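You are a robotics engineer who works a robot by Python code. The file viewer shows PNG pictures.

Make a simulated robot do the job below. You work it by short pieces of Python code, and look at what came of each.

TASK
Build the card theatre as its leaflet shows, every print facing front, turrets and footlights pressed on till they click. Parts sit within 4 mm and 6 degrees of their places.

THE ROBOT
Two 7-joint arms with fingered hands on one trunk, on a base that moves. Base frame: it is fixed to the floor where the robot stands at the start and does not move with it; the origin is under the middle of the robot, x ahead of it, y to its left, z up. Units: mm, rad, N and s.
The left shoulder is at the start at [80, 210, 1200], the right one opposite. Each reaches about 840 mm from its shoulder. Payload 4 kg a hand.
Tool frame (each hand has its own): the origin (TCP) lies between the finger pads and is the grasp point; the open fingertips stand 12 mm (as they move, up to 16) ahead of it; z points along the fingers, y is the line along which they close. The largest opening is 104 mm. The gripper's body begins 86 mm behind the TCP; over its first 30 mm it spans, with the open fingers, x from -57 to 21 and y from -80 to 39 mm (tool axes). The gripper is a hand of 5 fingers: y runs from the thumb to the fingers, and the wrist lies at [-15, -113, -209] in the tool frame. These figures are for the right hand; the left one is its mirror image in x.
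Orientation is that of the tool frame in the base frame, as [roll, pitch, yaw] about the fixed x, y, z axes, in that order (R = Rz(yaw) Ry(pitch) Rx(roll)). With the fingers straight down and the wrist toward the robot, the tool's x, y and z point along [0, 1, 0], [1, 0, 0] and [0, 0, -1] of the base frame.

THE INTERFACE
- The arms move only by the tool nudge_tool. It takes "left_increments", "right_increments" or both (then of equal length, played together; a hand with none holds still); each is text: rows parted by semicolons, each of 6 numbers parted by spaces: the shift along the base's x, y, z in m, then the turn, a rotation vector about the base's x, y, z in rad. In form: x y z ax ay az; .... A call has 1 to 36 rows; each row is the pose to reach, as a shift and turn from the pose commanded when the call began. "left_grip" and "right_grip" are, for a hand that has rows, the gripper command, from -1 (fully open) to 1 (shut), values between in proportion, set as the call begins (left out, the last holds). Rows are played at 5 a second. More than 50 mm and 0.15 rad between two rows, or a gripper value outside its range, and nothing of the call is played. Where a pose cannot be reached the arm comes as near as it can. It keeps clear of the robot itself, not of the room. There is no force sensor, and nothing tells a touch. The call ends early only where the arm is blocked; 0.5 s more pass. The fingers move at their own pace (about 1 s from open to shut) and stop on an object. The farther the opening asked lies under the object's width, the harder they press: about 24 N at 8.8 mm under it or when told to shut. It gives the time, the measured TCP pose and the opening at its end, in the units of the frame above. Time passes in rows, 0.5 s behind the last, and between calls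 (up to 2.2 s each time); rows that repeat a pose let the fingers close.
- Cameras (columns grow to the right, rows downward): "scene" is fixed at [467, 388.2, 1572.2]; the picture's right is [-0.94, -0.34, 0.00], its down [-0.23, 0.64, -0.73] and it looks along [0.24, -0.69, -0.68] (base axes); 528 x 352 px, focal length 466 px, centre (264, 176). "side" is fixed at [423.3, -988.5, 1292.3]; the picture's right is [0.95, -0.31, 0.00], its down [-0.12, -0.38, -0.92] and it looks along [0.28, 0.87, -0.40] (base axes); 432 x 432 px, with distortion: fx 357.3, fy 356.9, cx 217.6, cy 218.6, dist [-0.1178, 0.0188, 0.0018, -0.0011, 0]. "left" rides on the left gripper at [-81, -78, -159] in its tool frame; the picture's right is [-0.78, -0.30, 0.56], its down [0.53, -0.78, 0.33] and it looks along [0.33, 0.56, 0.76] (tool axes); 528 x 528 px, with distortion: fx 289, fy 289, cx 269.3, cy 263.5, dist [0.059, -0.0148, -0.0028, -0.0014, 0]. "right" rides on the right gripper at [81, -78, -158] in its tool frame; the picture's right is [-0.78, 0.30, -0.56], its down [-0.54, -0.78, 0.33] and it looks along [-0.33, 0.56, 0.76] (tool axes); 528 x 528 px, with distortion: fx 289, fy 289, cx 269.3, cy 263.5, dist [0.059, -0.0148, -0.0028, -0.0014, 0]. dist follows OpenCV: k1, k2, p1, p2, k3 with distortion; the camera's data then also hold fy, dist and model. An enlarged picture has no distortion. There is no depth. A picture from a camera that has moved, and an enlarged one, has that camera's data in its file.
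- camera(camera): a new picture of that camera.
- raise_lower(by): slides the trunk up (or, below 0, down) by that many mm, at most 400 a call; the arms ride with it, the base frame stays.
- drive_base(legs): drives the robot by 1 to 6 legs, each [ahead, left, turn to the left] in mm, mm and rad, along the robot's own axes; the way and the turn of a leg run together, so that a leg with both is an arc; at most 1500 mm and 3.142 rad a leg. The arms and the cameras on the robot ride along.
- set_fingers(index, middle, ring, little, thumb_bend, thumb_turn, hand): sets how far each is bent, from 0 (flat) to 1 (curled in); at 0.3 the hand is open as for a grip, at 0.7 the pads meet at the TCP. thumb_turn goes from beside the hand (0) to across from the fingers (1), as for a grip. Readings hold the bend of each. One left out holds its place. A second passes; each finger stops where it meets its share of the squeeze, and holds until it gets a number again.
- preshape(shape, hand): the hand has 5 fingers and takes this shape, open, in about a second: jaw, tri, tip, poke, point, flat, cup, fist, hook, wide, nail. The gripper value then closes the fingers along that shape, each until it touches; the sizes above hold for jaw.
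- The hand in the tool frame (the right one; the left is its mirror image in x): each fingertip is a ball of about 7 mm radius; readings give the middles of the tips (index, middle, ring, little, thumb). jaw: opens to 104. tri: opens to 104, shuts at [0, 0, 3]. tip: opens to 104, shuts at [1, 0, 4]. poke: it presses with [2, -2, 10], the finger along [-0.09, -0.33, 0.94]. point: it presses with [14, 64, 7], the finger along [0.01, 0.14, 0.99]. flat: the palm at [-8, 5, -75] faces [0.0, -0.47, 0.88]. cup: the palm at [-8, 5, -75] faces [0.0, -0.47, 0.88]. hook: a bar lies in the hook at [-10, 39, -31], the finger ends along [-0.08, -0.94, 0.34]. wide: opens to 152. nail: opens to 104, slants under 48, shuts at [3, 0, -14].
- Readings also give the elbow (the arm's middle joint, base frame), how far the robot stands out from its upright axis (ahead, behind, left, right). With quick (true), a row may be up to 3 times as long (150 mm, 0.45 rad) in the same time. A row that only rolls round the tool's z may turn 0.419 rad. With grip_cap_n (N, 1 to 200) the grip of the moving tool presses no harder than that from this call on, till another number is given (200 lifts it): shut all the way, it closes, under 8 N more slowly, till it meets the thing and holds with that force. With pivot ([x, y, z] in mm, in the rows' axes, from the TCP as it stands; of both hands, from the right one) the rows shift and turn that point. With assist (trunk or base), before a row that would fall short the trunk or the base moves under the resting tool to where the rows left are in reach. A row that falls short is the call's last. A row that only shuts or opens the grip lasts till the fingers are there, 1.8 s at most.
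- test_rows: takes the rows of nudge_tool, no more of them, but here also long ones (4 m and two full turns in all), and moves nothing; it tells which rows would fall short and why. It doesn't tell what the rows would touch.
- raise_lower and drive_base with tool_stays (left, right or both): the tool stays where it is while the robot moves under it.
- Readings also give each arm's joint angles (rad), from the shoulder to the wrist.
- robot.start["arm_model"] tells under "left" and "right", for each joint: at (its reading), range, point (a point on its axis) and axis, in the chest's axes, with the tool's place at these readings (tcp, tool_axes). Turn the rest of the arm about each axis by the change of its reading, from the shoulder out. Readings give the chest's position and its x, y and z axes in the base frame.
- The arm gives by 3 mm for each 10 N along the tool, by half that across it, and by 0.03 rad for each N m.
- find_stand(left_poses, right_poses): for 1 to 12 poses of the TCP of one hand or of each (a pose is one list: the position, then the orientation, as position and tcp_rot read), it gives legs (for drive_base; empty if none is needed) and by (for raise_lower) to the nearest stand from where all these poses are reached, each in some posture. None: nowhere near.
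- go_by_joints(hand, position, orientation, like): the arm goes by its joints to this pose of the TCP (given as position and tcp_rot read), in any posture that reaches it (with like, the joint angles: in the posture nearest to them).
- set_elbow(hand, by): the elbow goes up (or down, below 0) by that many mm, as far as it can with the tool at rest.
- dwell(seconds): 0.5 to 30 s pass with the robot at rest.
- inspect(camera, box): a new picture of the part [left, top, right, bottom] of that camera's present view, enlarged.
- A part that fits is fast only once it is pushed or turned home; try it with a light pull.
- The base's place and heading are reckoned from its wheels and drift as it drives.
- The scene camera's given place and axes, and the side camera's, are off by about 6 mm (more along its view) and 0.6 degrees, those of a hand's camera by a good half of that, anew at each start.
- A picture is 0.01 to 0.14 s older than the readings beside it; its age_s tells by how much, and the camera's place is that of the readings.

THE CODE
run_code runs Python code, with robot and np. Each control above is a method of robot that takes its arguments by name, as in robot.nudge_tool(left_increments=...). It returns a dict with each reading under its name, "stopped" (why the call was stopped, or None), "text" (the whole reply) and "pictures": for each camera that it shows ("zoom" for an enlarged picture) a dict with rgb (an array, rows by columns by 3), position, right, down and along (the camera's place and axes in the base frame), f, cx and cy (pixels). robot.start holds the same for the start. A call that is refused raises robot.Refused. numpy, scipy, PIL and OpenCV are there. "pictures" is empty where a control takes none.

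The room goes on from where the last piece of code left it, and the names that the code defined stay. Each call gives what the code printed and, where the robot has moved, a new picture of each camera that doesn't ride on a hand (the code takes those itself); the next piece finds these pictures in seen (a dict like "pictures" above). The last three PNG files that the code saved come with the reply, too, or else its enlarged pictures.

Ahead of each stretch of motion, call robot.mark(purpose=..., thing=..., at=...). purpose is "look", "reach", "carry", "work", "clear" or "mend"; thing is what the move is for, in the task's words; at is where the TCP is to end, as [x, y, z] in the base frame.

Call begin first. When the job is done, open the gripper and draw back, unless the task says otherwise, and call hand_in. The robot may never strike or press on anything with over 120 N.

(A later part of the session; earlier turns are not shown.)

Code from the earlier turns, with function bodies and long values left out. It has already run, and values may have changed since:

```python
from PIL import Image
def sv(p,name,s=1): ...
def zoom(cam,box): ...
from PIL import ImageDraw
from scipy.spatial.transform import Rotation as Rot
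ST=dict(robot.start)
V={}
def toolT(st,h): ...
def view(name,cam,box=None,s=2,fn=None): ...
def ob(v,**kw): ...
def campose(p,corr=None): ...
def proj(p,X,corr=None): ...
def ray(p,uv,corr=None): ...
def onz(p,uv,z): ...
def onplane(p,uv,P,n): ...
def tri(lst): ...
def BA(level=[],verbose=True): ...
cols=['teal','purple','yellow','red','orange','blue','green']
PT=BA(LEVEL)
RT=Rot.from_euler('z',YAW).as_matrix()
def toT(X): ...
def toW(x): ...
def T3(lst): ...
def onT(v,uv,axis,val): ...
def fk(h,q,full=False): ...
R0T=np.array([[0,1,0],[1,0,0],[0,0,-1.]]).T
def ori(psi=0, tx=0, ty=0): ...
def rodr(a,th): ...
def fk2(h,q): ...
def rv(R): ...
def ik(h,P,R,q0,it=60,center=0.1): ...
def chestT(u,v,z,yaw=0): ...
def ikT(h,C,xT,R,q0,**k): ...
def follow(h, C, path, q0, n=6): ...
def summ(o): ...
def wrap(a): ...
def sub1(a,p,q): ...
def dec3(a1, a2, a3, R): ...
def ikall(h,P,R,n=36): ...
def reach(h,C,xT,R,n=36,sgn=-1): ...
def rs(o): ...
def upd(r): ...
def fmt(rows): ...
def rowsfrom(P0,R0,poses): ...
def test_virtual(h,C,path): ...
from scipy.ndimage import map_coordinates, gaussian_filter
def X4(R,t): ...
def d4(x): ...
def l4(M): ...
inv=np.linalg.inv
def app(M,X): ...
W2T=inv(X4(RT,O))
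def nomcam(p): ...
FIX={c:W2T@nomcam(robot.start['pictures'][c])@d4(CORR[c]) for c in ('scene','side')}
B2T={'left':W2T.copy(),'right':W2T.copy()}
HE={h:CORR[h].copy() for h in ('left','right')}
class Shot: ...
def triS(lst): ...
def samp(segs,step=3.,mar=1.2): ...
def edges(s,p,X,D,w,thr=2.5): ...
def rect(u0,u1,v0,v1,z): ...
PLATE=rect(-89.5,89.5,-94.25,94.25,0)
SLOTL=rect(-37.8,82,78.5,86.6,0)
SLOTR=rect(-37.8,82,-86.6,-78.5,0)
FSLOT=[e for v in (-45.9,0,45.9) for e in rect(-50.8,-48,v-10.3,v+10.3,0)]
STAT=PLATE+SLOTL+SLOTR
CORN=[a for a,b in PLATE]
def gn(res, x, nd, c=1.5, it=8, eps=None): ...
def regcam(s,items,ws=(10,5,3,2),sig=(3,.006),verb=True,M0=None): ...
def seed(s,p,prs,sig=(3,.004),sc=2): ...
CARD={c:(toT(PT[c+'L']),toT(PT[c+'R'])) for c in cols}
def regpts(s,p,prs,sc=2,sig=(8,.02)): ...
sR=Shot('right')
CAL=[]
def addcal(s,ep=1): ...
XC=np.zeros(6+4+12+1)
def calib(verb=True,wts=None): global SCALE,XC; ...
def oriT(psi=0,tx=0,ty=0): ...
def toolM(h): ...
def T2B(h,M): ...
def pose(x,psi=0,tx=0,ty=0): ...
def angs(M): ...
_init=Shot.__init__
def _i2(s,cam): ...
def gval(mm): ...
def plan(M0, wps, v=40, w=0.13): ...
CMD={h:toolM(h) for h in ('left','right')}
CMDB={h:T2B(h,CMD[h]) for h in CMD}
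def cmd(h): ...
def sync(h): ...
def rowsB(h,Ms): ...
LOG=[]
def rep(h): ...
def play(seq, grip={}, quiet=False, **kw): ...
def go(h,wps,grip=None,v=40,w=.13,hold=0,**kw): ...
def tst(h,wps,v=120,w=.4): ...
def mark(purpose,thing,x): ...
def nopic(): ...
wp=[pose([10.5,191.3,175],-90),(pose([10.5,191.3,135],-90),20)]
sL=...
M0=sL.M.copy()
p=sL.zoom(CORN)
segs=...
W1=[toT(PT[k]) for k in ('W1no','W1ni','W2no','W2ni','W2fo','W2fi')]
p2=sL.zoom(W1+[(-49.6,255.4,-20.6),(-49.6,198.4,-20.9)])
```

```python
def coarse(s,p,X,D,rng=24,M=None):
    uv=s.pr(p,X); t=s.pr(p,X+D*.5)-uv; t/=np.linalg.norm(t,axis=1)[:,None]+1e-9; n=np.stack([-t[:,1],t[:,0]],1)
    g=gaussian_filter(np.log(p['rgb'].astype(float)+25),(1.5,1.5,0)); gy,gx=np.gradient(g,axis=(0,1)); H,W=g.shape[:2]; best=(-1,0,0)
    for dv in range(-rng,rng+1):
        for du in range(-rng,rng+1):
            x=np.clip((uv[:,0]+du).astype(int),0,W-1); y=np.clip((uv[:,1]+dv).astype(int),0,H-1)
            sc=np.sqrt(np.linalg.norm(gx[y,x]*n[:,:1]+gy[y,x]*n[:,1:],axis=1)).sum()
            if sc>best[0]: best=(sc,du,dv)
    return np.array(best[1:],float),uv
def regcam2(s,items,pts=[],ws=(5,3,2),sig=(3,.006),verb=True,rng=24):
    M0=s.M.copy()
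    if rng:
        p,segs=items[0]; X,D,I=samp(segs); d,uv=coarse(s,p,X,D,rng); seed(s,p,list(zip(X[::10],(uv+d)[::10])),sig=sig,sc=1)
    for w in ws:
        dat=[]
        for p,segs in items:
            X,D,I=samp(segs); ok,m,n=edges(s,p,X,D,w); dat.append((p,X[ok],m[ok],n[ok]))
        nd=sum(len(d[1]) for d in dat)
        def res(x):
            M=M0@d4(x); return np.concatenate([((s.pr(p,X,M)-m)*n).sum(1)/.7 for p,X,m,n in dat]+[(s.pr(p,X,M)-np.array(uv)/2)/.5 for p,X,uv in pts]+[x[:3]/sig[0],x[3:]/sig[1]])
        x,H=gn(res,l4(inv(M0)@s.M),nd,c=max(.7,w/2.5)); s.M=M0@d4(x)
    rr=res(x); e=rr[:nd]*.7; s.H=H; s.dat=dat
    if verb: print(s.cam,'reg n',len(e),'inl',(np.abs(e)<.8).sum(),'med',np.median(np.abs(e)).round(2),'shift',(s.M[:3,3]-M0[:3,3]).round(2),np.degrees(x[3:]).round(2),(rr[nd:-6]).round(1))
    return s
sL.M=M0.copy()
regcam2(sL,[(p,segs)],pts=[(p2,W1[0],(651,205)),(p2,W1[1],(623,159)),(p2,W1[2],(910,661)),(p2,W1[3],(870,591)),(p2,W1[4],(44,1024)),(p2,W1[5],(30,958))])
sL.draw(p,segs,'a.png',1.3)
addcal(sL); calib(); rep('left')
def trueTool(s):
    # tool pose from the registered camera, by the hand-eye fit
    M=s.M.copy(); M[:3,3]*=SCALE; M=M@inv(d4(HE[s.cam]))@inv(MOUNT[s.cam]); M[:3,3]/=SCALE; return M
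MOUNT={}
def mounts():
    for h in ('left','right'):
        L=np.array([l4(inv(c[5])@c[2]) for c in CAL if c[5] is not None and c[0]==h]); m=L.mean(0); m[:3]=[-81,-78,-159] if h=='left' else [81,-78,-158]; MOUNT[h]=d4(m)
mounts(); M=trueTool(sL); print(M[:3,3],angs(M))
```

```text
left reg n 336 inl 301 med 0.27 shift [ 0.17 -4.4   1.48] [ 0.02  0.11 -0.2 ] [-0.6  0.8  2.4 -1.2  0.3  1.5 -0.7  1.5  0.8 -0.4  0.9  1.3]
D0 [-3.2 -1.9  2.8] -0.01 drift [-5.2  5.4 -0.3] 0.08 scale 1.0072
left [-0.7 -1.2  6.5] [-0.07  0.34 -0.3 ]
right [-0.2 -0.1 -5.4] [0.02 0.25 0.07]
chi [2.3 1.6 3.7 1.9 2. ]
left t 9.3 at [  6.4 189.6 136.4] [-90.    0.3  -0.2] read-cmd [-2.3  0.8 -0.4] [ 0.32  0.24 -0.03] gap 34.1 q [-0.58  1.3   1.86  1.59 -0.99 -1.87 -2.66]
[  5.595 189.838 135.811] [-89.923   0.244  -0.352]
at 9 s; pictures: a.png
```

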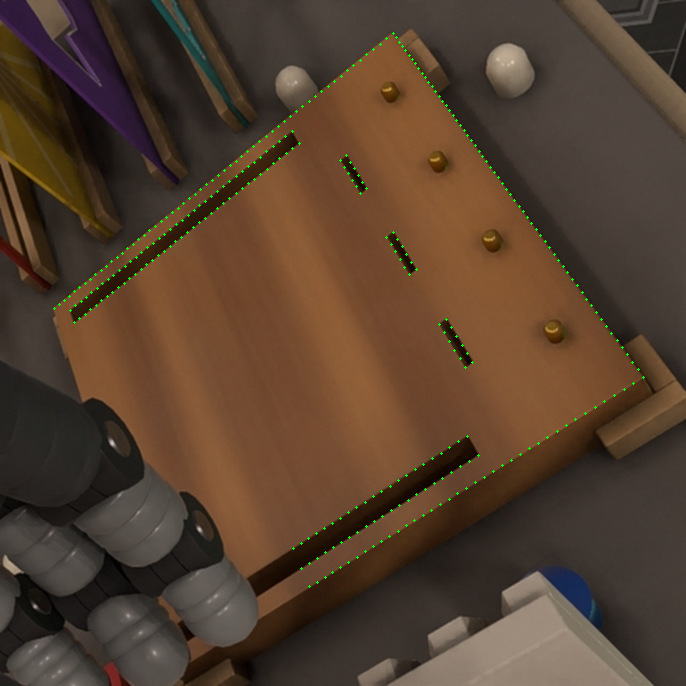

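```python
def ball(s,p,X,r,n=40):
    d=X-s.M[:3,3]; d/=np.linalg.norm(d); a=np.cross(d,[0,0,1.]); a/=np.linalg.norm(a); b=np.cross(d,a)
    t=np.linspace(0,2*np.pi,n,endpoint=False); return X+r*(np.cos(t)[:,None]*a+np.sin(t)[:,None]*b)
def dots(im,s,p,X,sc=2,col=(0,255,0)):
    dr=ImageDraw.Draw(im)
    for u,v in s.pr(p,X)*sc: dr.ellipse([u-1,v-1,u+1,v+1],fill=col)
    return im
M=trueTool(sL); tips=app(M,np.array(ST['left_fingertips'])/SCALE)
p3=sL.zoom(tips,m=22); im=sL.draw(p3,[],None)
for t in tips: dots(im,sL,p3,ball(sL,p3,t,7))
im.save('a.png')
sD=Shot('side'); p4=sD.zoom(tips,m=22); im=sD.draw(p4,[],None)
for t in tips: dots(im,sD,p4,ball(sD,p4,t,7))
im.save('b.png')
```

```text
at 9 s; pictures: a.png, b.png
```

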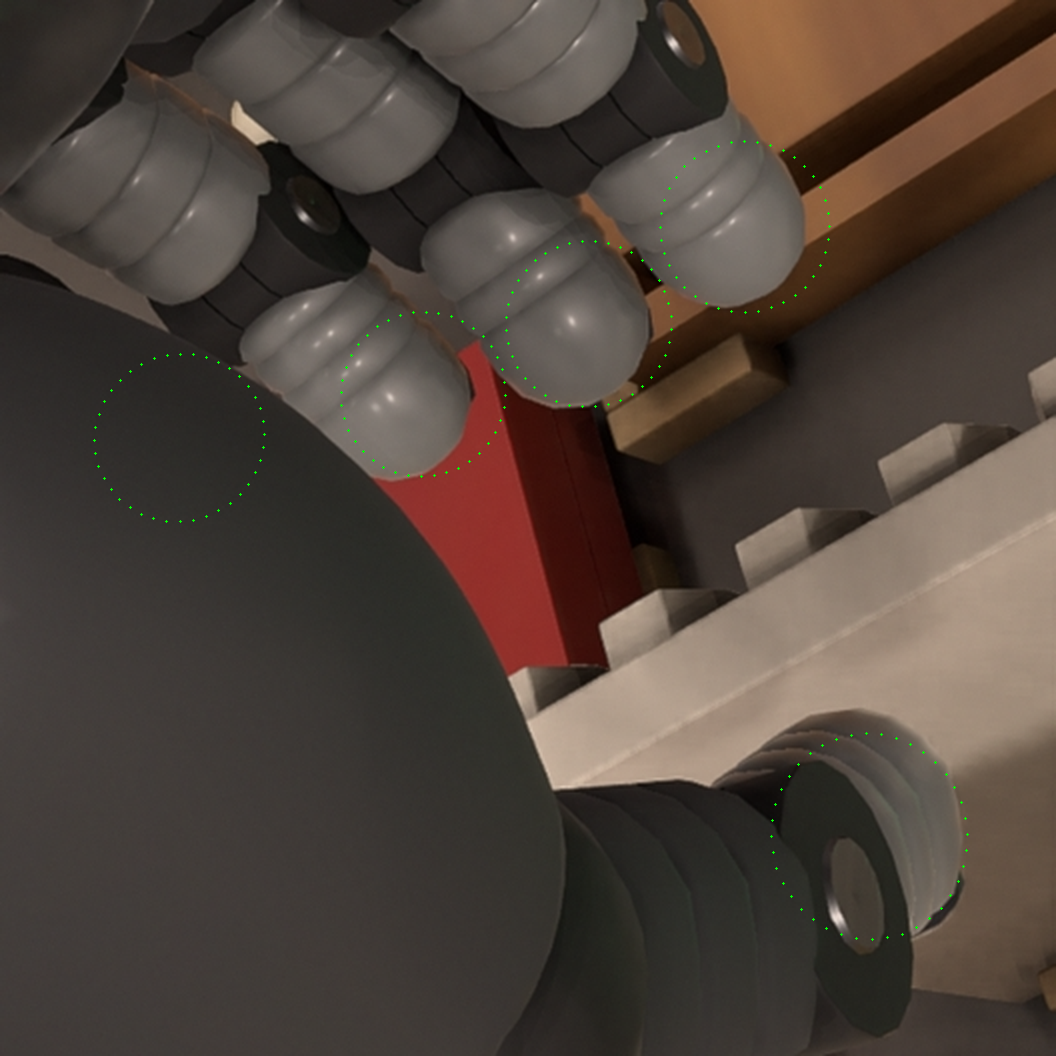

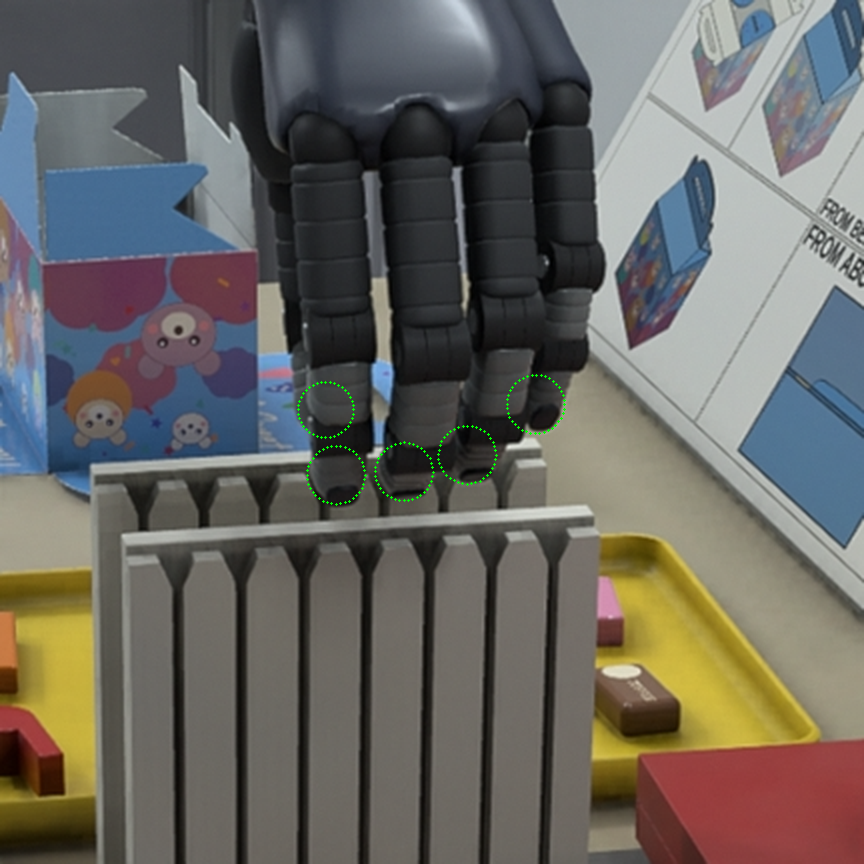

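```python
TIPOBS=[]
def addtip(s,p,i,uv,sc=2):
    u,v=np.array(uv)/sc; TIPOBS.append((s.cam,np.array(ST[s.cam+'_fingertips'][i]),np.array([(u-p['cx'])/p['f'],(v-p['cy'])/p['f']])))
addtip(sL,p3,0,(726,226)); addtip(sL,p3,1,(569,327)); addtip(sL,p3,2,(397,403))
def calib(verb=True):
    global XC,SCALE
    def parts(x):
        D0=d4(x[:6])@W2T; D1=d4(np.r_[x[6:9],0,0,x[9]])@D0
        return [D0,D1],{'left':x[10:16],'right':x[16:22]},1+x[22]
    def res(x):
        Ds,he,sc=parts(x); r=[]
        for h,ep,nom,M,Cv,tl in CAL:
            Mm=M.copy(); Mm[:3,3]*=sc; e=l4(inv(Mm)@Ds[ep]@nom@d4(he[h]))
            L=np.linalg.cholesky(Cv+np.diag([.7,.7,.7,.0015,.0015,.0015])**2); r.append(np.linalg.solve(L,e))
        for h,t,ab in TIPOBS:
            c=app(inv(MOUNT[h]@d4(he[h])),t); r.append((c[:2]-ab*c[2])/.8)
        r+= [x[:3]/6,x[3:6]/[.0005,.0005,.01],x[6:10]/[10,10,.5,.01],x[10:13]/[2.2,2.2,4],x[13:16]/.004,x[16:19]/[2.2,2.2,4],x[19:22]/.004,[(x[22]-.0072)/.002]]
        return np.concatenate(r)
    XC,H=gn(res,XC,0,eps=np.full(23,1e-5),it=4); Ds,he,SCALE=parts(XC)
    for h in he: HE[h]=he[h].copy(); B2T[h]=Ds[1].copy()
    if verb:
        print('D0',XC[:3].round(1),np.degrees(XC[5]).round(2),'drift',XC[6:9].round(1),np.degrees(XC[9]).round(2),'scale',round(SCALE,4),*[(h,he[h][:3].round(1),np.degrees(he[h][3:]).round(2)) for h in he])
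        print('chi',(res(XC)[:6*len(CAL)].reshape(-1,6)**2).sum(1).round(1)[-10:])
calib(); M=trueTool(sL); print('true',M[:3,3],angs(M),'cmd',cmd('left')[:3,3])
def corr(h,Mtrue):
    # returns a function that turns a wanted true pose into the pose to command
    c=cmd(h); dp=Mtrue[:3,3]-c[:3,3]; dR=Mtrue[:3,:3]@c[:3,:3].T
    return lambda M: X4(dR.T@M[:3,:3],M[:3,3]-dp)
f=corr('left',M)
G=f(pose([10.5,191.0,91],-90))
go('left',[(f(pose([10.5,190,120],-90)),20),(G,20)])
r=go('left',[G],grip=1.0); print(ST['left_fingertips'],ST['left_bend'])
mark('carry','side wall (for the right slot)',[22,-82.5,96])
go('left',[(f(pose([10.5,191.0,112],-90)),12),(f(pose([10.5,185,150],-90)),25)])
print(ST['left_fingertips'])
sL=Shot('left'); sv(sL.full,'a.png',2)
```

```text
D0 [-4.  -1.3  5.1] -0.03 drift [-4.2  5.3 -0.3] 0.06 scale 1.0084 ('left', array([ 0.8, -1.3,  7.8]), array([-0.1 ,  0.34, -0.32])) ('right', array([-0.2,  0.8, -3.8]), array([0.03, 0.24, 0.05]))
chi [2.4 1.8 2.5 2.4 2.2]
true [  6.309 190.2   137.859] [-89.95    0.228  -0.347] cmd [  8.997 189.146 138.956]
STOP None ["left joints allow a turn about the tool's z of: [0.698, -6.283]"]
left t 10.5 at [ 10.5 190.2  91.6] [-90.   -0.   -0.1] read-cmd [-2.7  0.3 -0.5] [0.19 0.41 0.02] gap 34.1 q [-0.54  1.22  1.93  1.48 -0.93 -1.78 -2.67]
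STOP None ["left joints allow a turn about the tool's z of: [0.698, -6.283]"]
left t 12.0 at [ 11.  190.4  91.5] [-90.2  -0.1   0.1] read-cmd [-2.2  0.4 -0.6] [ 0.13  0.24 -0.2 ] gap 7.9 q [-0.54  1.22  1.93  1.48 -0.93 -1.78 -2.67]
[[-5.6, 7.7, 3.6], [10.6, 8.6, 3.5], [28.5, 8.2, 0.8], [42.9, 6.8, -11.5], [0.2, -15.8, 3.3]] [0.7, 0.69, 0.69, 0.7, 0.64, 1.0]
STOP None ["left joints allow a turn about the tool's z of: [0.524, -1.745]"]
left t 13.6 at [ 12.  185.  151.3] [-90.1  -0.1   0.1] read-cmd [-1.1  1.1  0.2] [ 0.07  0.24 -0.03] gap 3.5 q [-0.59  1.33  1.84  1.6  -1.   -1.89 -2.64]
[[-3.0, 10.1, 5.4], [11.0, 7.2, 3.8], [26.9, 4.7, 0.2], [42.3, 4.2, -13.7], [-1.2, -13.8, 3.4]]
at 14 s; pictures: scene, side, a.png
```

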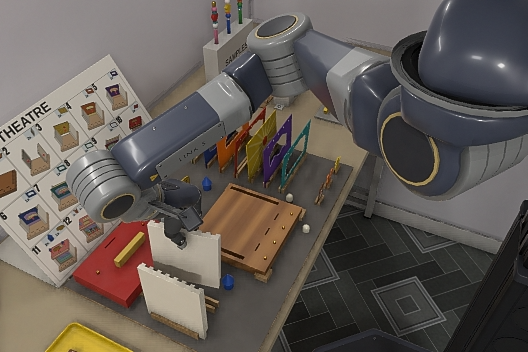

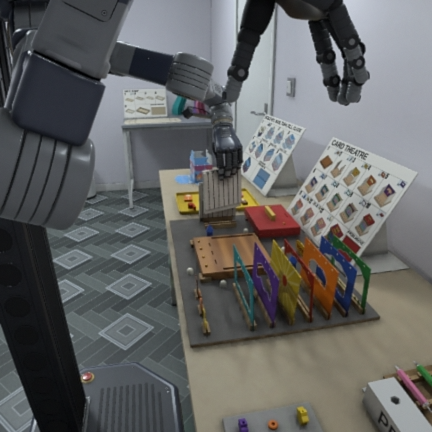

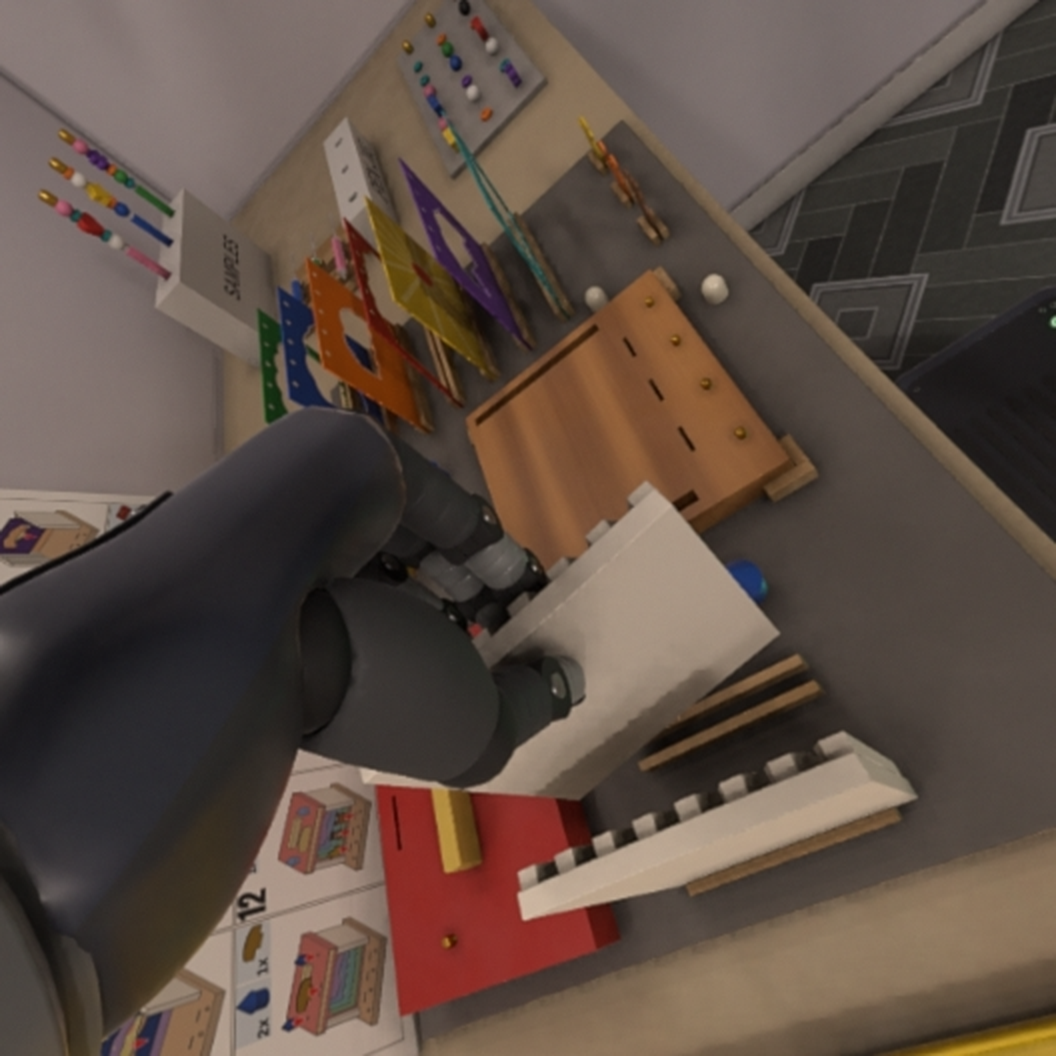

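```python
_play=play
def play(seq,grip={},quiet=False,**kw):
    n=max(len(v) for v in seq.values()); seq={h:v+[v[-1]]*(n-len(v)) for h,v in seq.items()}
    for i in range(0,n,36):
        a=dict(kw); last={}
        for h,Ms in seq.items():
            rows,last[h]=rowsB(h,Ms[i:i+36]); a[h+'_increments']=fmt(rows)
            if h in grip and grip[h] is not None and i==0: a[h+'_grip']=grip[h]
        r=upd(robot.nudge_tool(**a))
        for h in seq: CMDB[h]=last[h]; LOG.append((h,dict(ST),CMDB[h].copy()))
        extra=[l for l in r['text'].split('\n') if l.split(':')[0] not in robot.start and 'joints allow' not in l]
        if r['stopped'] or extra: print('STOP',r['stopped'],extra)
        if r['stopped']: break
    if not quiet:
        for h in seq: rep(h)
    return r
def fitobj(M,items,pts=[],ws=(4,3,2),sig=(8,.15),verb=True,free=None):
    # items: (shot, picture, segments in the object's frame); pts: (shot, picture, object point, pixel at 2x)
    M0=M.copy(); free=list(range(6)) if free is None else free
    def full(y): x=np.zeros(6); x[free]=y; return x
    sg=np.array([sig[0]]*3+[sig[1]]*3)[free] if len(sig)==2 else np.array(sig)[free]
    y=np.zeros(len(free)); e=np.zeros(0)
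    for w in ([None] if pts else [])+list(ws if items else []):
        dat=[]
        if w:
            for s,p,segs in items:
                X,D,I=samp(segs,2.5); ok,m,n=edges(s,p,app(M,X),D@M[:3,:3].T,w); dat.append((s,p,X[ok],m[ok],n[ok]))
        nd=sum(len(d[2]) for d in dat)
        def res(y):
            Mx=M0@d4(full(y)); return np.concatenate([((s.pr(p,app(Mx,X))-m)*n).sum(1)/.7 for s,p,X,m,n in dat]+[(s.pr(p,app(Mx,X))-np.array(uv)/2)/(1 if not w else 2) for s,p,X,uv in pts]+[y/sg])
        y,H=gn(res,y,nd,c=max(.7,(w or 1)/2.5)); M=M0@d4(full(y))
    rr=res(y); e=rr[:nd]*.7
    if verb:
        k=0; t=[]
        for s,p,X,m,n in dat: ee=np.abs(e[k:k+len(X)]); k+=len(X); t.append(f'{s.cam} {int((ee<.8).sum())}/{len(X)}')
        print('fit',t,rr[nd:-len(y)].round(1),'pos',M[:3,3].round(2),'zyx',Rot.from_matrix(M[:3,:3]).as_euler('ZYX',degrees=True).round(2))
    return M
def tsegs(M,segs): return [(app(M,a),app(M,b)) for a,b in segs]
HL,HT,WH=59.7,3.65,132.2
def wq(x,y,z): return (x*HL,y*HT,z*WH)
WFLAT=[(wq(-1,1,0),wq(1,1,0)),(wq(1,1,0),wq(1,1,1)),(wq(1,1,1),wq(-1,1,1)),(wq(-1,1,1),wq(-1,1,0))]
p=sL.zoom(CORN); segs=[PLATE[0],PLATE[3]]+SLOTR+FSLOT
regcam2(sL,[(p,segs)],sig=(1.5,.003))
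Mw=X4(np.eye(3),[10.5,189,38])
Mw=fitobj(Mw,[],pts=[(sL,sL.full,wq(-1,1,1),(672,506)),(sL,sL.full,wq(-1,1,0),(780,634)),(sL,sL.full,wq(1,1,0),(581,800)),(sL,sL.full,wq(1,1,1),(361,780))])
sS=Shot('scene'); WC=lambda M:app(M,[wq(a,b,c) for a in(-1,1) for b in (-2.9,1) for c in (0,1)])
pS=sS.zoom(WC(Mw)); pL=sL.zoom(WC(Mw))
Mw=fitobj(Mw,[(sL,pL,WFLAT),(sS,pS,WFLAT)],ws=(6,4,3,2))
sL.draw(pL,tsegs(Mw,WFLAT),'a.png',1.5); sS.draw(pS,tsegs(Mw,WFLAT),'b.png')
Mt=trueTool(sL); print(Mt[:3,3],angs(Mt)); print('tips in wall frame',app(inv(Mw)@Mt,ST['left_fingertips']).round(1))
```

```text
left reg n 251 inl 249 med 0.28 shift [-0.18 -0.68  2.57] [-0.21  0.19  0.21] []
fit [] [-0.4 -0.3  0.9  0.2 -1.3 -0.3  0.7  0.4] pos [ 16.99 195.61  41.69] zyx [12.79 -3.01  2.42]
fit ['left 120/177', 'scene 86/168'] [] pos [ 17.5  194.79  38.94] zyx [13.95 -3.27  2.14]
[ 11.314 185.128 152.961] [-90.023   0.167  -0.084]
tips in wall frame [[ -7.5 -12.9 109.8]
 [  6.9 -13.4 110.5]
 [ 23.1 -14.7 113.3]
 [ 38.9 -17.5 126.4]
 [  0.2   9.9 110.5]]
at 14 s; pictures: a.png, b.png
```

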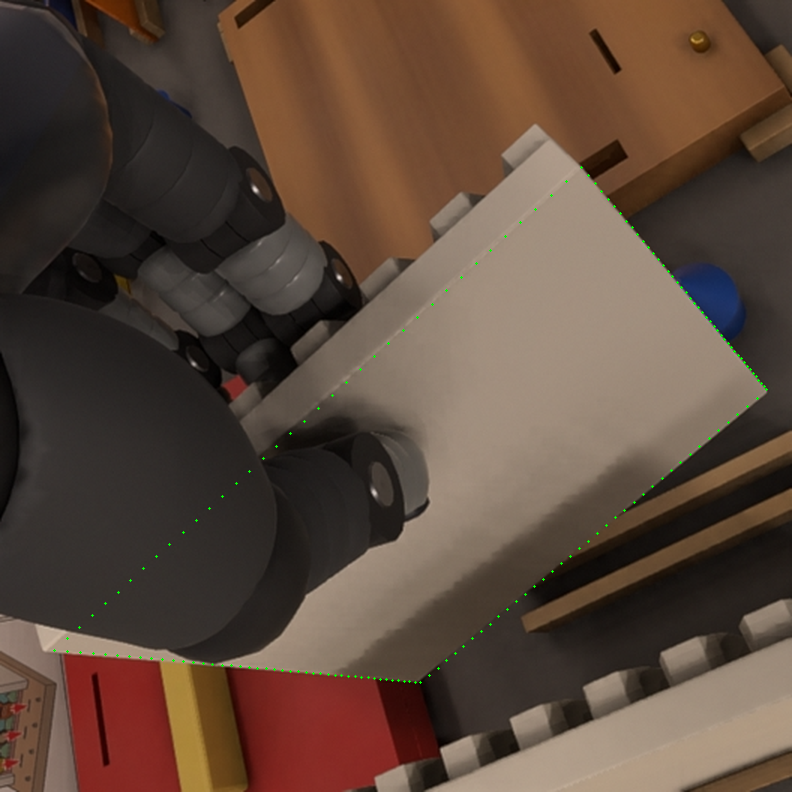

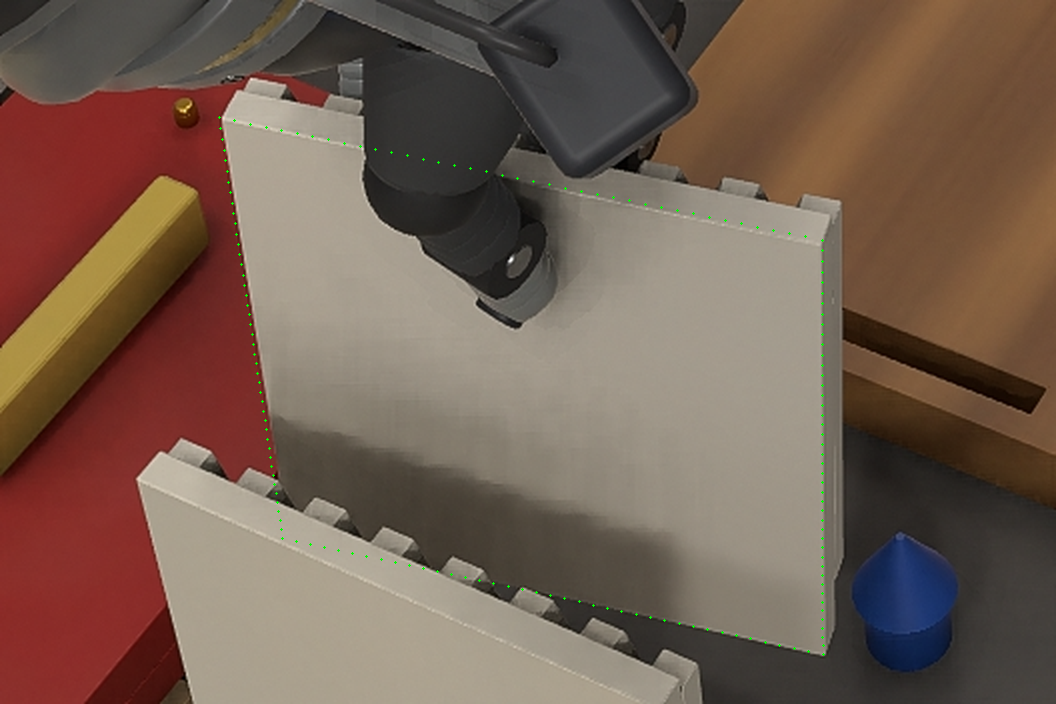

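```python
addcal(sL); calib(False)
def opose(x,yaw=0,pitch=0,roll=0): return X4(Rot.from_euler('ZYX',[yaw,pitch,roll],degrees=True).as_matrix(),np.array(x,float))
REL=inv(Mw)@cmd('left')    # commanded tool pose in the wall's frame
wp=[opose([20,90,42],75)@REL,opose([22,-30,40],145)@REL,opose([22.1,-82.55,28],180)@REL,(opose([22.1,-82.55,10],180)@REL,15)]
if tst('left',wp):
    go('left',wp,w=.12); print(ST['left_fingertips'])
    sL=Shot('left'); sv(sL.full,'a.png',2)
```

```text
10 left hand would fall short: row 5 (row 5: the arm would meet the robot's body; short by 35.0 mm and 0.367 rad; another posture of the arm reaches the last pose; with assist the robot looks for a place from which the rows are in reach)
at 14 s; pictures: scene, side
```

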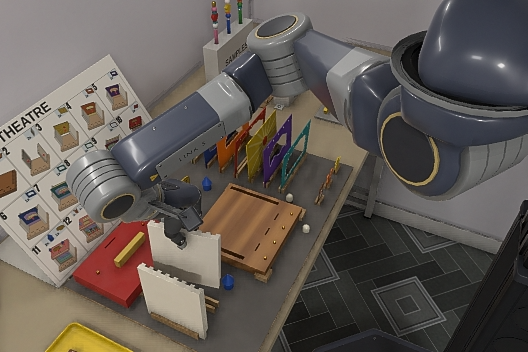

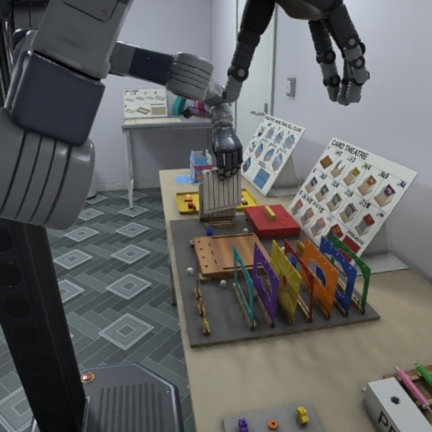

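```python
end=[opose([22.1,-82.55,28],180)@REL,(opose([22.1,-82.55,10],180)@REL,15)]
opts={'a':[opose([20,130,42],50)@REL,opose([22,100,42],110)@REL,opose([22,60,42],175)@REL],
 'b':[opose([40,120,60],60)@REL,opose([70,60,60],120)@REL,opose([50,0,45],170)@REL],
 'c':[opose([20,150,60],40)@REL,opose([22,140,60],90)@REL,opose([22,130,60],178)@REL],
 'd':[opose([20,60,42],20)@REL,opose([22,-30,42],60)@REL,opose([22,-50,42],150)@REL]}
for k,w in opts.items(): print(k,end=' '); tst('left',w+end,v=40,w=.13) if len(plan(cmd('left'),w+end))<=36 else tst('left',w+end,v=60,w=.2)
C=(np.array(ST['chest position']),np.array(ST['chest axes']).T)
def reachM(h,M,n=36):
    B=T2B(h,M); c=np.array(ST['chest position']); Rc=np.array(ST['chest axes']).T
    return [s for s in ikall(h,(B[:3,3]-c)@Rc,Rc.T@B[:3,:3],n) if s[1][5]<0]
for M in [cmd('left'),opts['a'][1],opts['a'][2],end[-1]]:
    print([(s[0],round(s[2],2),int(s[1][6]*57),s[3].round().astype(int).tolist()) for s in reachM('left',M,18)])
nopic()
```

```text
a 28 left hand would fall short: row 14, 15, 16, 17, 18, 19, 20, 21, 22, 23, 24, 25, 26, 27, 28 (row 14: the arm would meet the robot's body; short by 2.0 mm and 0.105 rad; another posture of the arm reaches the last pose; with assist the robot looks for a place from which the rows are in reach)
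b 26 left hand would fall short: row 13 (row 13: the arm would meet the robot's body; short by 3.0 mm and 0.052 rad; another posture of the arm reaches the last pose; with assist the robot looks for a place from which the rows are in reach)
c 30 every row is in reach
d 27 left hand would fall short: row 13 (row 13: the arm would meet the robot's body; short by 1.0 mm and 0.07 rad; another posture of the arm reaches the last pose; with assist the robot looks for a place from which the rows are in reach)
[(-140, np.float64(0.1), -159, [350, 127, 94]), (-120, np.float64(0.23), -158, [341, 72, 37]), (-100, np.float64(0.22), -153, [322, 40, -33]), (-80, np.float64(0.02), -145, [294, 33, -107]), (20, np.float64(0.15), -74, [163, 313, -270]), (40, np.float64(0.38), -69, [160, 383, -233]), (60, np.float64(0.63), -66, [169, 438, -176]), (80, np.float64(0.77), -68, [189, 471, -107]), (100, np.float64(0.61), -74, [216, 477, -33]), (120, np.float64(0.36), -87, [248, 457, 37])]
[(-140, np.float64(0.05), -116, [215, -34, 105]), (-120, np.float64(0.28), -83, [159, -74, 43]), (-100, np.float64(0.45), -58, [107, -85, -31]), (-80, np.float64(0.32), -37, [66, -67, -111]), (-60, np.float64(0.27), -20, [40, -21, -186]), (-60, np.float64(0.21), -20, [40, -21, -186]), (-40, np.float64(0.46), -4, [32, 47, -247]), (-40, np.float64(0.14), -4, [32, 47, -247]), (-20, np.float64(0.48), 11, [43, 129, -287]), (-20, np.float64(0.12), 11, [43, 129, -287]), (0, np.float64(0.55), 27, [72, 215, -301]), (20, np.float64(0.52), 43, [116, 294, -287]), (40, np.float64(0.5), 60, [169, 358, -247]), (60, np.float64(0.53), 77, [225, 398, -186]), (80, np.float64(0.55), 93, [277, 409, -111]), (100, np.float64(0.46), 109, [318, 391, -31]), (120, np.float64(0.28), 125, [344, 345, 43]), (140, np.float64(0.05), 141, [352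, 277, 105])]
[(-120, np.float64(0.27), 100, [123, -83, 32]), (-100, np.float64(0.39), 87, [87, -86, -35]), (-80, np.float64(0.33), 80, [67, -68, -107]), (-60, np.float64(0.19), 78, [66, -33, -174]), (-60, np.float64(0.33), 78, [66, -33, -174]), (-40, np.float64(0.17), 79, [84, 17, -229]), (-40, np.float64(0.33), 79, [84, 17, -229]), (-20, np.float64(0.11), 83, [119, 75, -265]), (100, np.float64(0.16), 159, [376, 235, -35]), (120, np.float64(0.14), 163, [377, 199, 32]), (140, np.float64(0.09), 163, [359, 150, 87])]
Traceback (most recent call last):
  File "code29", line 13, in <module>
    print([(s[0],round(s[2],2),int(s[1][6]*57),s[3].round().astype(int).tolist()) for s in reachM('left',M,18)])
                                                                                           ~~~~~~^^^^^^^^^^^^^
  File "code29", line 10, in reachM
    B=T2B(h,M); c=np.array(ST['chest position']); Rc=np.array(ST['chest axes']).T
  File "code22", line 6, in T2B
    M=M.copy(); M[:3,3]*=SCALE; return inv(B2T[h])@M
      ^^^^^^
AttributeError: 'tuple' object has no attribute 'copy'
at 14 s; pictures: scene, side
```

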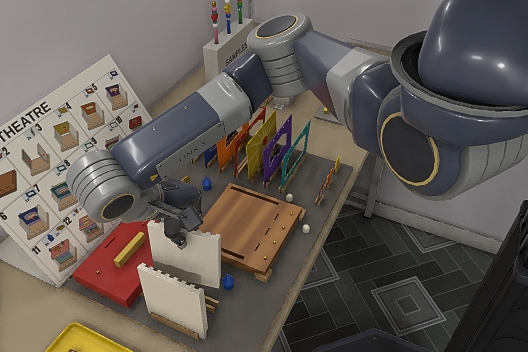

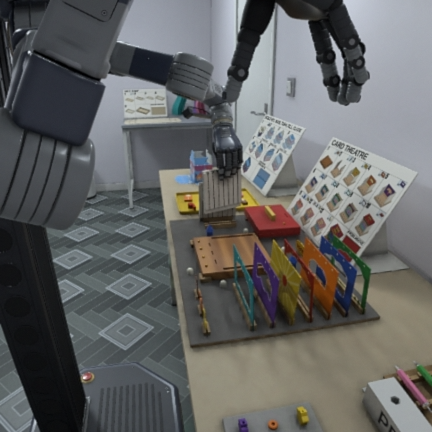

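```python
w=[opose([35,150,55],45)@REL,opose([45,130,55],105)@REL,opose([40,95,50],170)@REL]
if not tst('left',w+end,v=40,w=.125): w=opts['c']
go('left',w+end,w=.125); print(ST['left_fingertips'])
sL=Shot('left'); sv(sL.full,'a.png',2)
```

```text
29 left hand would fall short: row 15 (row 15: the arm would meet the robot's body; short by 2.0 mm and 0.07 rad; another posture of the arm reaches the last pose; with assist the robot looks for a place from which the rows are in reach)
STOP None ["left hand out of reach, approached as far as the arm can: row 15 (row 15: the arm would meet the robot's body; short by 0.0 mm and 0.052 rad)"]
left t 17.5 at [ 23.2 137.9 174. ] [ 8.5 -2.8 -2.2] read-cmd [  0.7 215.2  51.3] [ -0.07   0.3  -67.49] gap 3.7 q [-1.22  1.63  2.17  2.1  -0.46 -0.7  -1.34]
[[-7.5, 8.4, 3.2], [11.8, 8.0, 4.3], [28.7, 7.5, 0.2], [42.9, 4.5, -12.7], [0.6, -13.9, 2.5]]
at 18 s; pictures: scene, side, a.png
```

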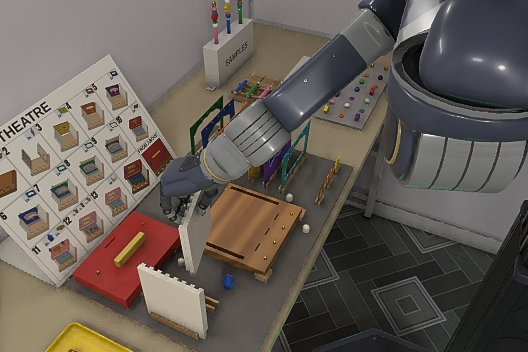

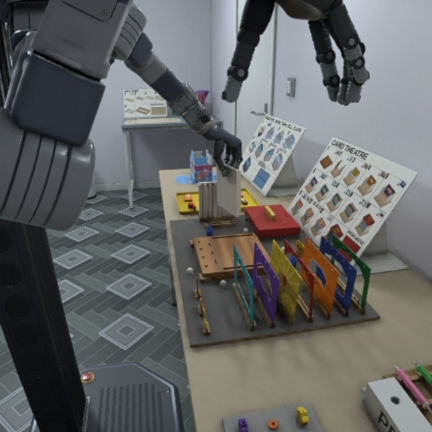

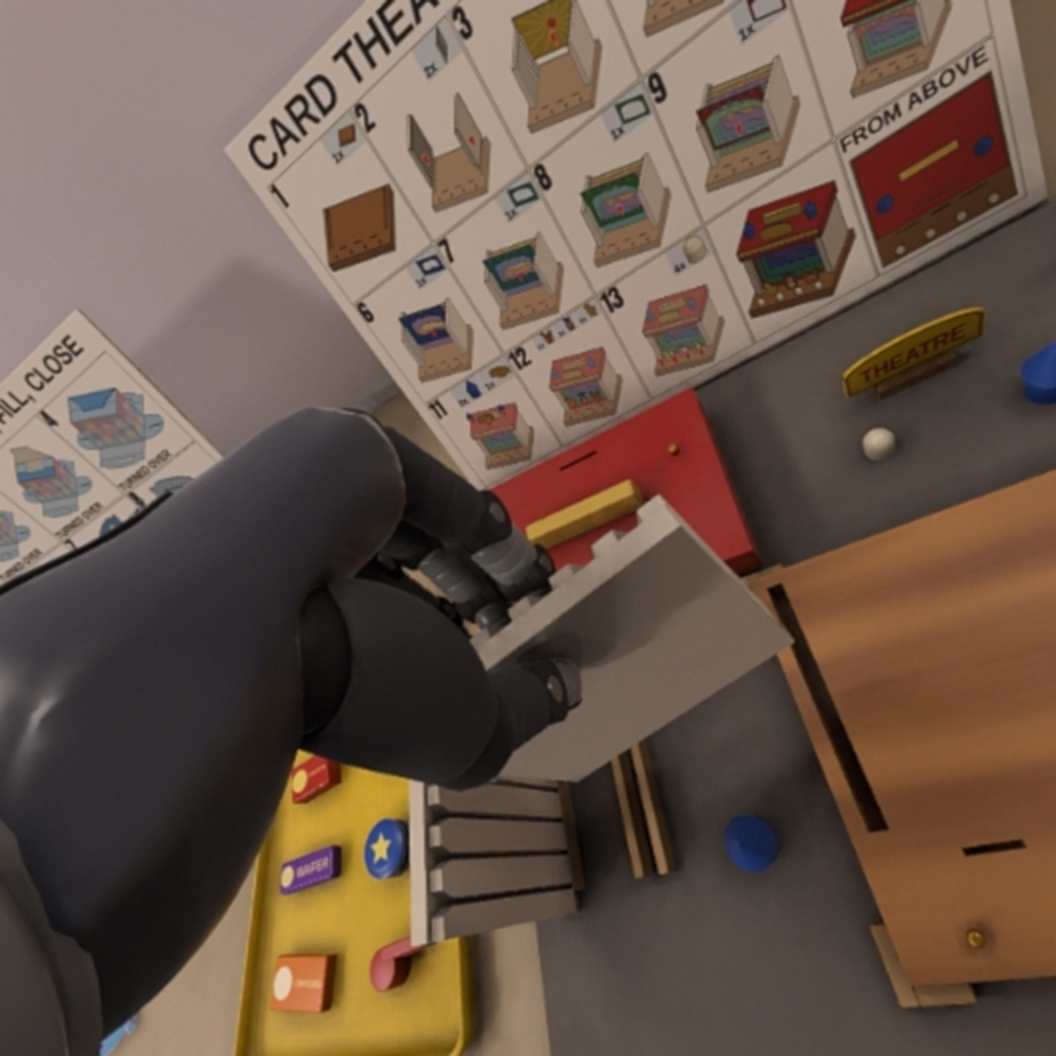

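```python
def play(seq,grip={},quiet=False,**kw):
    n=max(len(v) for v in seq.values()); seq={h:v+[v[-1]]*(n-len(v)) for h,v in seq.items()}
    for i in range(0,n,36):
        a=dict(kw); last={}
        for h,Ms in seq.items():
            rows,last[h]=rowsB(h,Ms[i:i+36]); a[h+'_increments']=fmt(rows)
            if h in grip and grip[h] is not None and i==0: a[h+'_grip']=grip[h]
        r=upd(robot.nudge_tool(**a))
        for h in seq: CMDB[h]=last[h]; LOG.append((h,dict(ST),CMDB[h].copy()))
        extra=[l for l in r['text'].split('\n') if l.split(':')[0] not in robot.start and 'joints allow' not in l]
        bad=r['stopped'] or any('out of reach' in l for l in extra)
        if r['stopped'] or extra: print('STOP',r['stopped'],extra)
        if bad:
            for h in seq: sync(h)
            for h in seq: rep(h)
            raise RuntimeError('move ended early')
    if not quiet:
        for h in seq: rep(h)
    return r
sync('left'); print(ST['left_elbow'],ST['chest position'],ST['left_bend'])
Mw=cmd('left')@inv(REL)
Mw=fitobj(Mw,[],pts=[(sL,sL.full,wq(-1,1,1),(680,520)),(sL,sL.full,wq(-1,1,0),(793,643)),(sL,sL.full,wq(1,1,0),(573,781))])
sS=Shot('scene'); pS=sS.zoom(WC(Mw)); pL=sL.zoom(WC(Mw))
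Mw=fitobj(Mw,[(sL,pL,WFLAT),(sS,pS,WFLAT)],ws=(6,4,3,2))
sL.draw(pL,tsegs(Mw,WFLAT),'a.png',1.5); sS.draw(pS,tsegs(Mw,WFLAT),'b.png',1.5)
REL=inv(Mw)@cmd('left'); print('tips in wall frame',app(REL,ST['left_fingertips']).round(1))
end=[opose([22.1,-82.55,28],180)@REL,(opose([22.1,-82.55,10],180)@REL,15)]; print(angs(end[0]))
opts={'a':[opose([70,110,55],115)@REL,opose([80,50,55],160)@REL,opose([50,-30,45],180)@REL],
 'b':[opose([100,110,55],115)@REL,opose([110,50,55],160)@REL,opose([70,-30,45],180)@REL],
 'c':[opose([60,60,45],110)@REL,opose([70,-20,45],140)@REL,opose([40,-60,40],178)@REL],
 'd':[opose([120,80,50],110)@REL,opose([120,-20,50],140)@REL,opose([60,-60,40],178)@REL]}
for k,w in opts.items(): print(k,end=' '); tst('left',w+end,v=40,w=.13)
```

```text
[468.2, -262.5, 1355.9] [313.5, -169.5, 1327.8] [0.68, 0.69, 0.7, 0.71, 0.65, 1.0]
fit [] [ 0.  -0.   0.  -0.  -0.   0.1] pos [ 20.56 136.91  60.58] zyx [104.58   0.61  -0.23]
fit ['left 138/155', 'scene 63/145'] [] pos [ 20.57 134.84  60.06] zyx [105.4    1.13  -0.88]
tips in wall frame [[ -8.6 -12.6 111.1]
 [ 10.6 -14.6 109.6]
 [ 27.6 -16.  113.4]
 [ 42.3 -14.4 125.9]
 [  2.2   8.5 111. ]]
[83.073 -1.818 -1.165]
a 14 every row is in reach
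b 15 every row is in reach
c 15 every row is in reach
d 16 every row is in reach
at 18 s; pictures: scene, side, a.png, b.png
```

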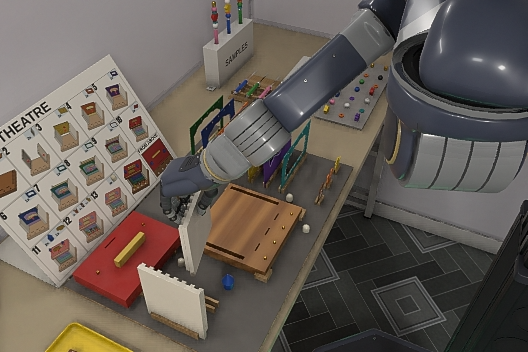

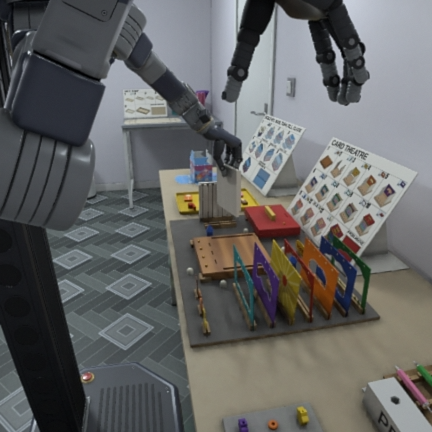

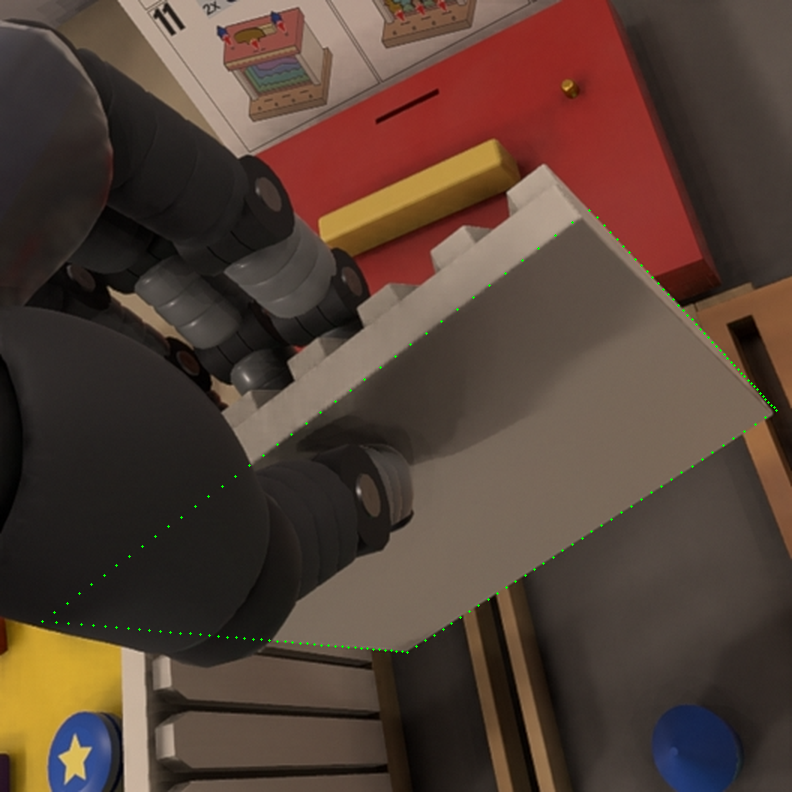

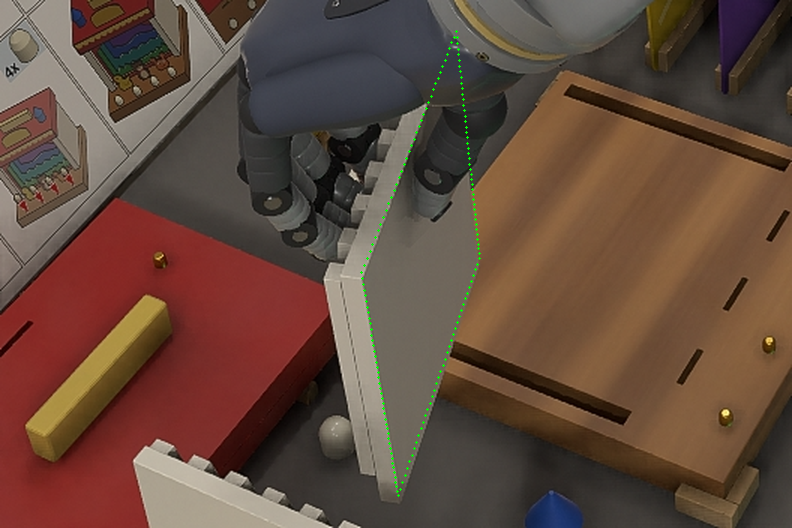

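```python
go('left',opts['c']+end,w=.11); print(ST['left_fingertips'],ST['left_bend'])
sL=Shot('left'); sv(sL.full,'a.png',2)
```

```text
left t 22.3 at [ 21.5 -75.5 122.5] [83.4 -2.3 -1.3] read-cmd [-0.6  1.9 -1.4] [ 0.44 -0.14  0.33] gap 4.7 q [-1.31  1.23  1.6   0.76 -1.98 -1.59  2.06]
[[-4.3, 10.9, 5.6], [9.9, 9.2, 4.9], [28.5, 5.7, 0.0], [43.4, 5.4, -12.4], [-0.2, -12.8, 2.1]] [0.66, 0.69, 0.7, 0.71, 0.65, 1.0]
at 22 s; pictures: scene, side, a.png
```

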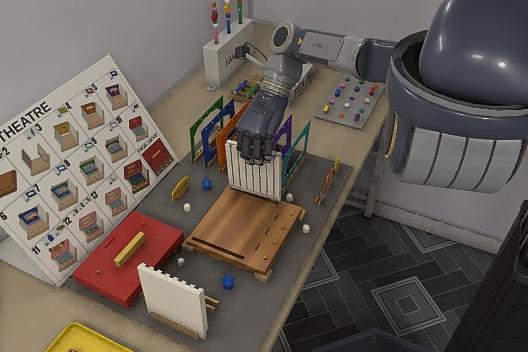

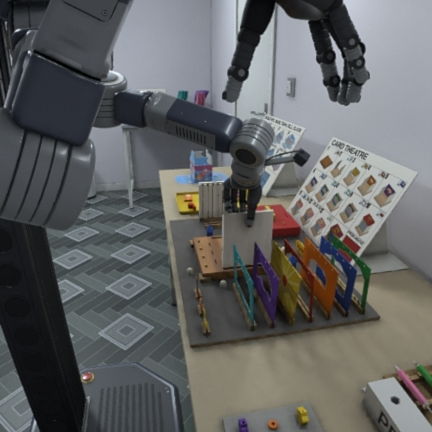

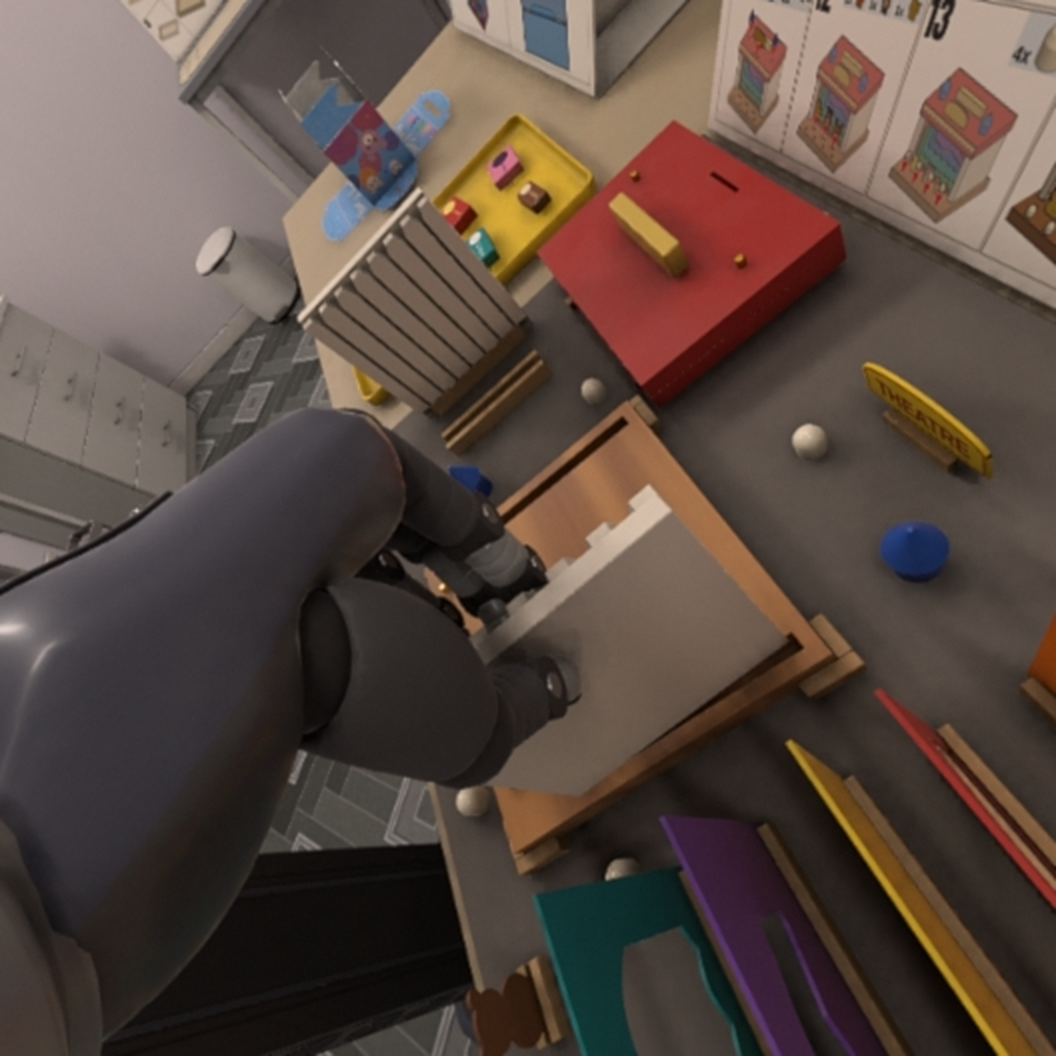

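```python
ims=[sL.full['rgb'].astype(float)]
for i in range(3):
    r=robot.camera(camera='left'); p=r['pictures']['left']; ims.append(p['rgb'].astype(float)); print(p['position'],p['age_s'],np.abs(gaussian_filter(ims[-1]-ims[0],(1,1,0)))[230:410,240:410].max(), r['text'][:80])
r=upd(robot.dwell(seconds=0.5)); print(r['clock'],ST['left_fingertips'],ST['left_bend'],ST['left_finger_gap'],ST['left_position'])
p=robot.camera(camera='left')['pictures']['left']; print(p['position'],np.abs(gaussian_filter(p['rgb']-ims[0],(1,1,0)))[230:410,240:410].max())
sv(np.hstack([ims[0][220:420,220:420].astype('uint8'),p['rgb'][220:420,220:420]]),'a.png',3)
```

```text
[ 784.9 -400.1 1109.3] 0.039 8.734636422594685 taken
[ 784.9 -400.1 1109.3] 0.039 32.190479496312264 taken
[ 784.9 -400.1 1109.3] 0.039 28.726512063202456 taken
22.8 [[-4.3, 10.9, 5.6], [9.9, 9.2, 4.9], [28.5, 5.7, 0.0], [43.4, 5.4, -12.4], [-0.2, -12.8, 2.1]] [0.66, 0.69, 0.7, 0.71, 0.65, 1.0] 4.7 [728.6, -297.9, 952.7]
[ 784.5 -400.2 1109.3] 51.19658591886326
at 23 s; pictures: scene, side, a.png
```

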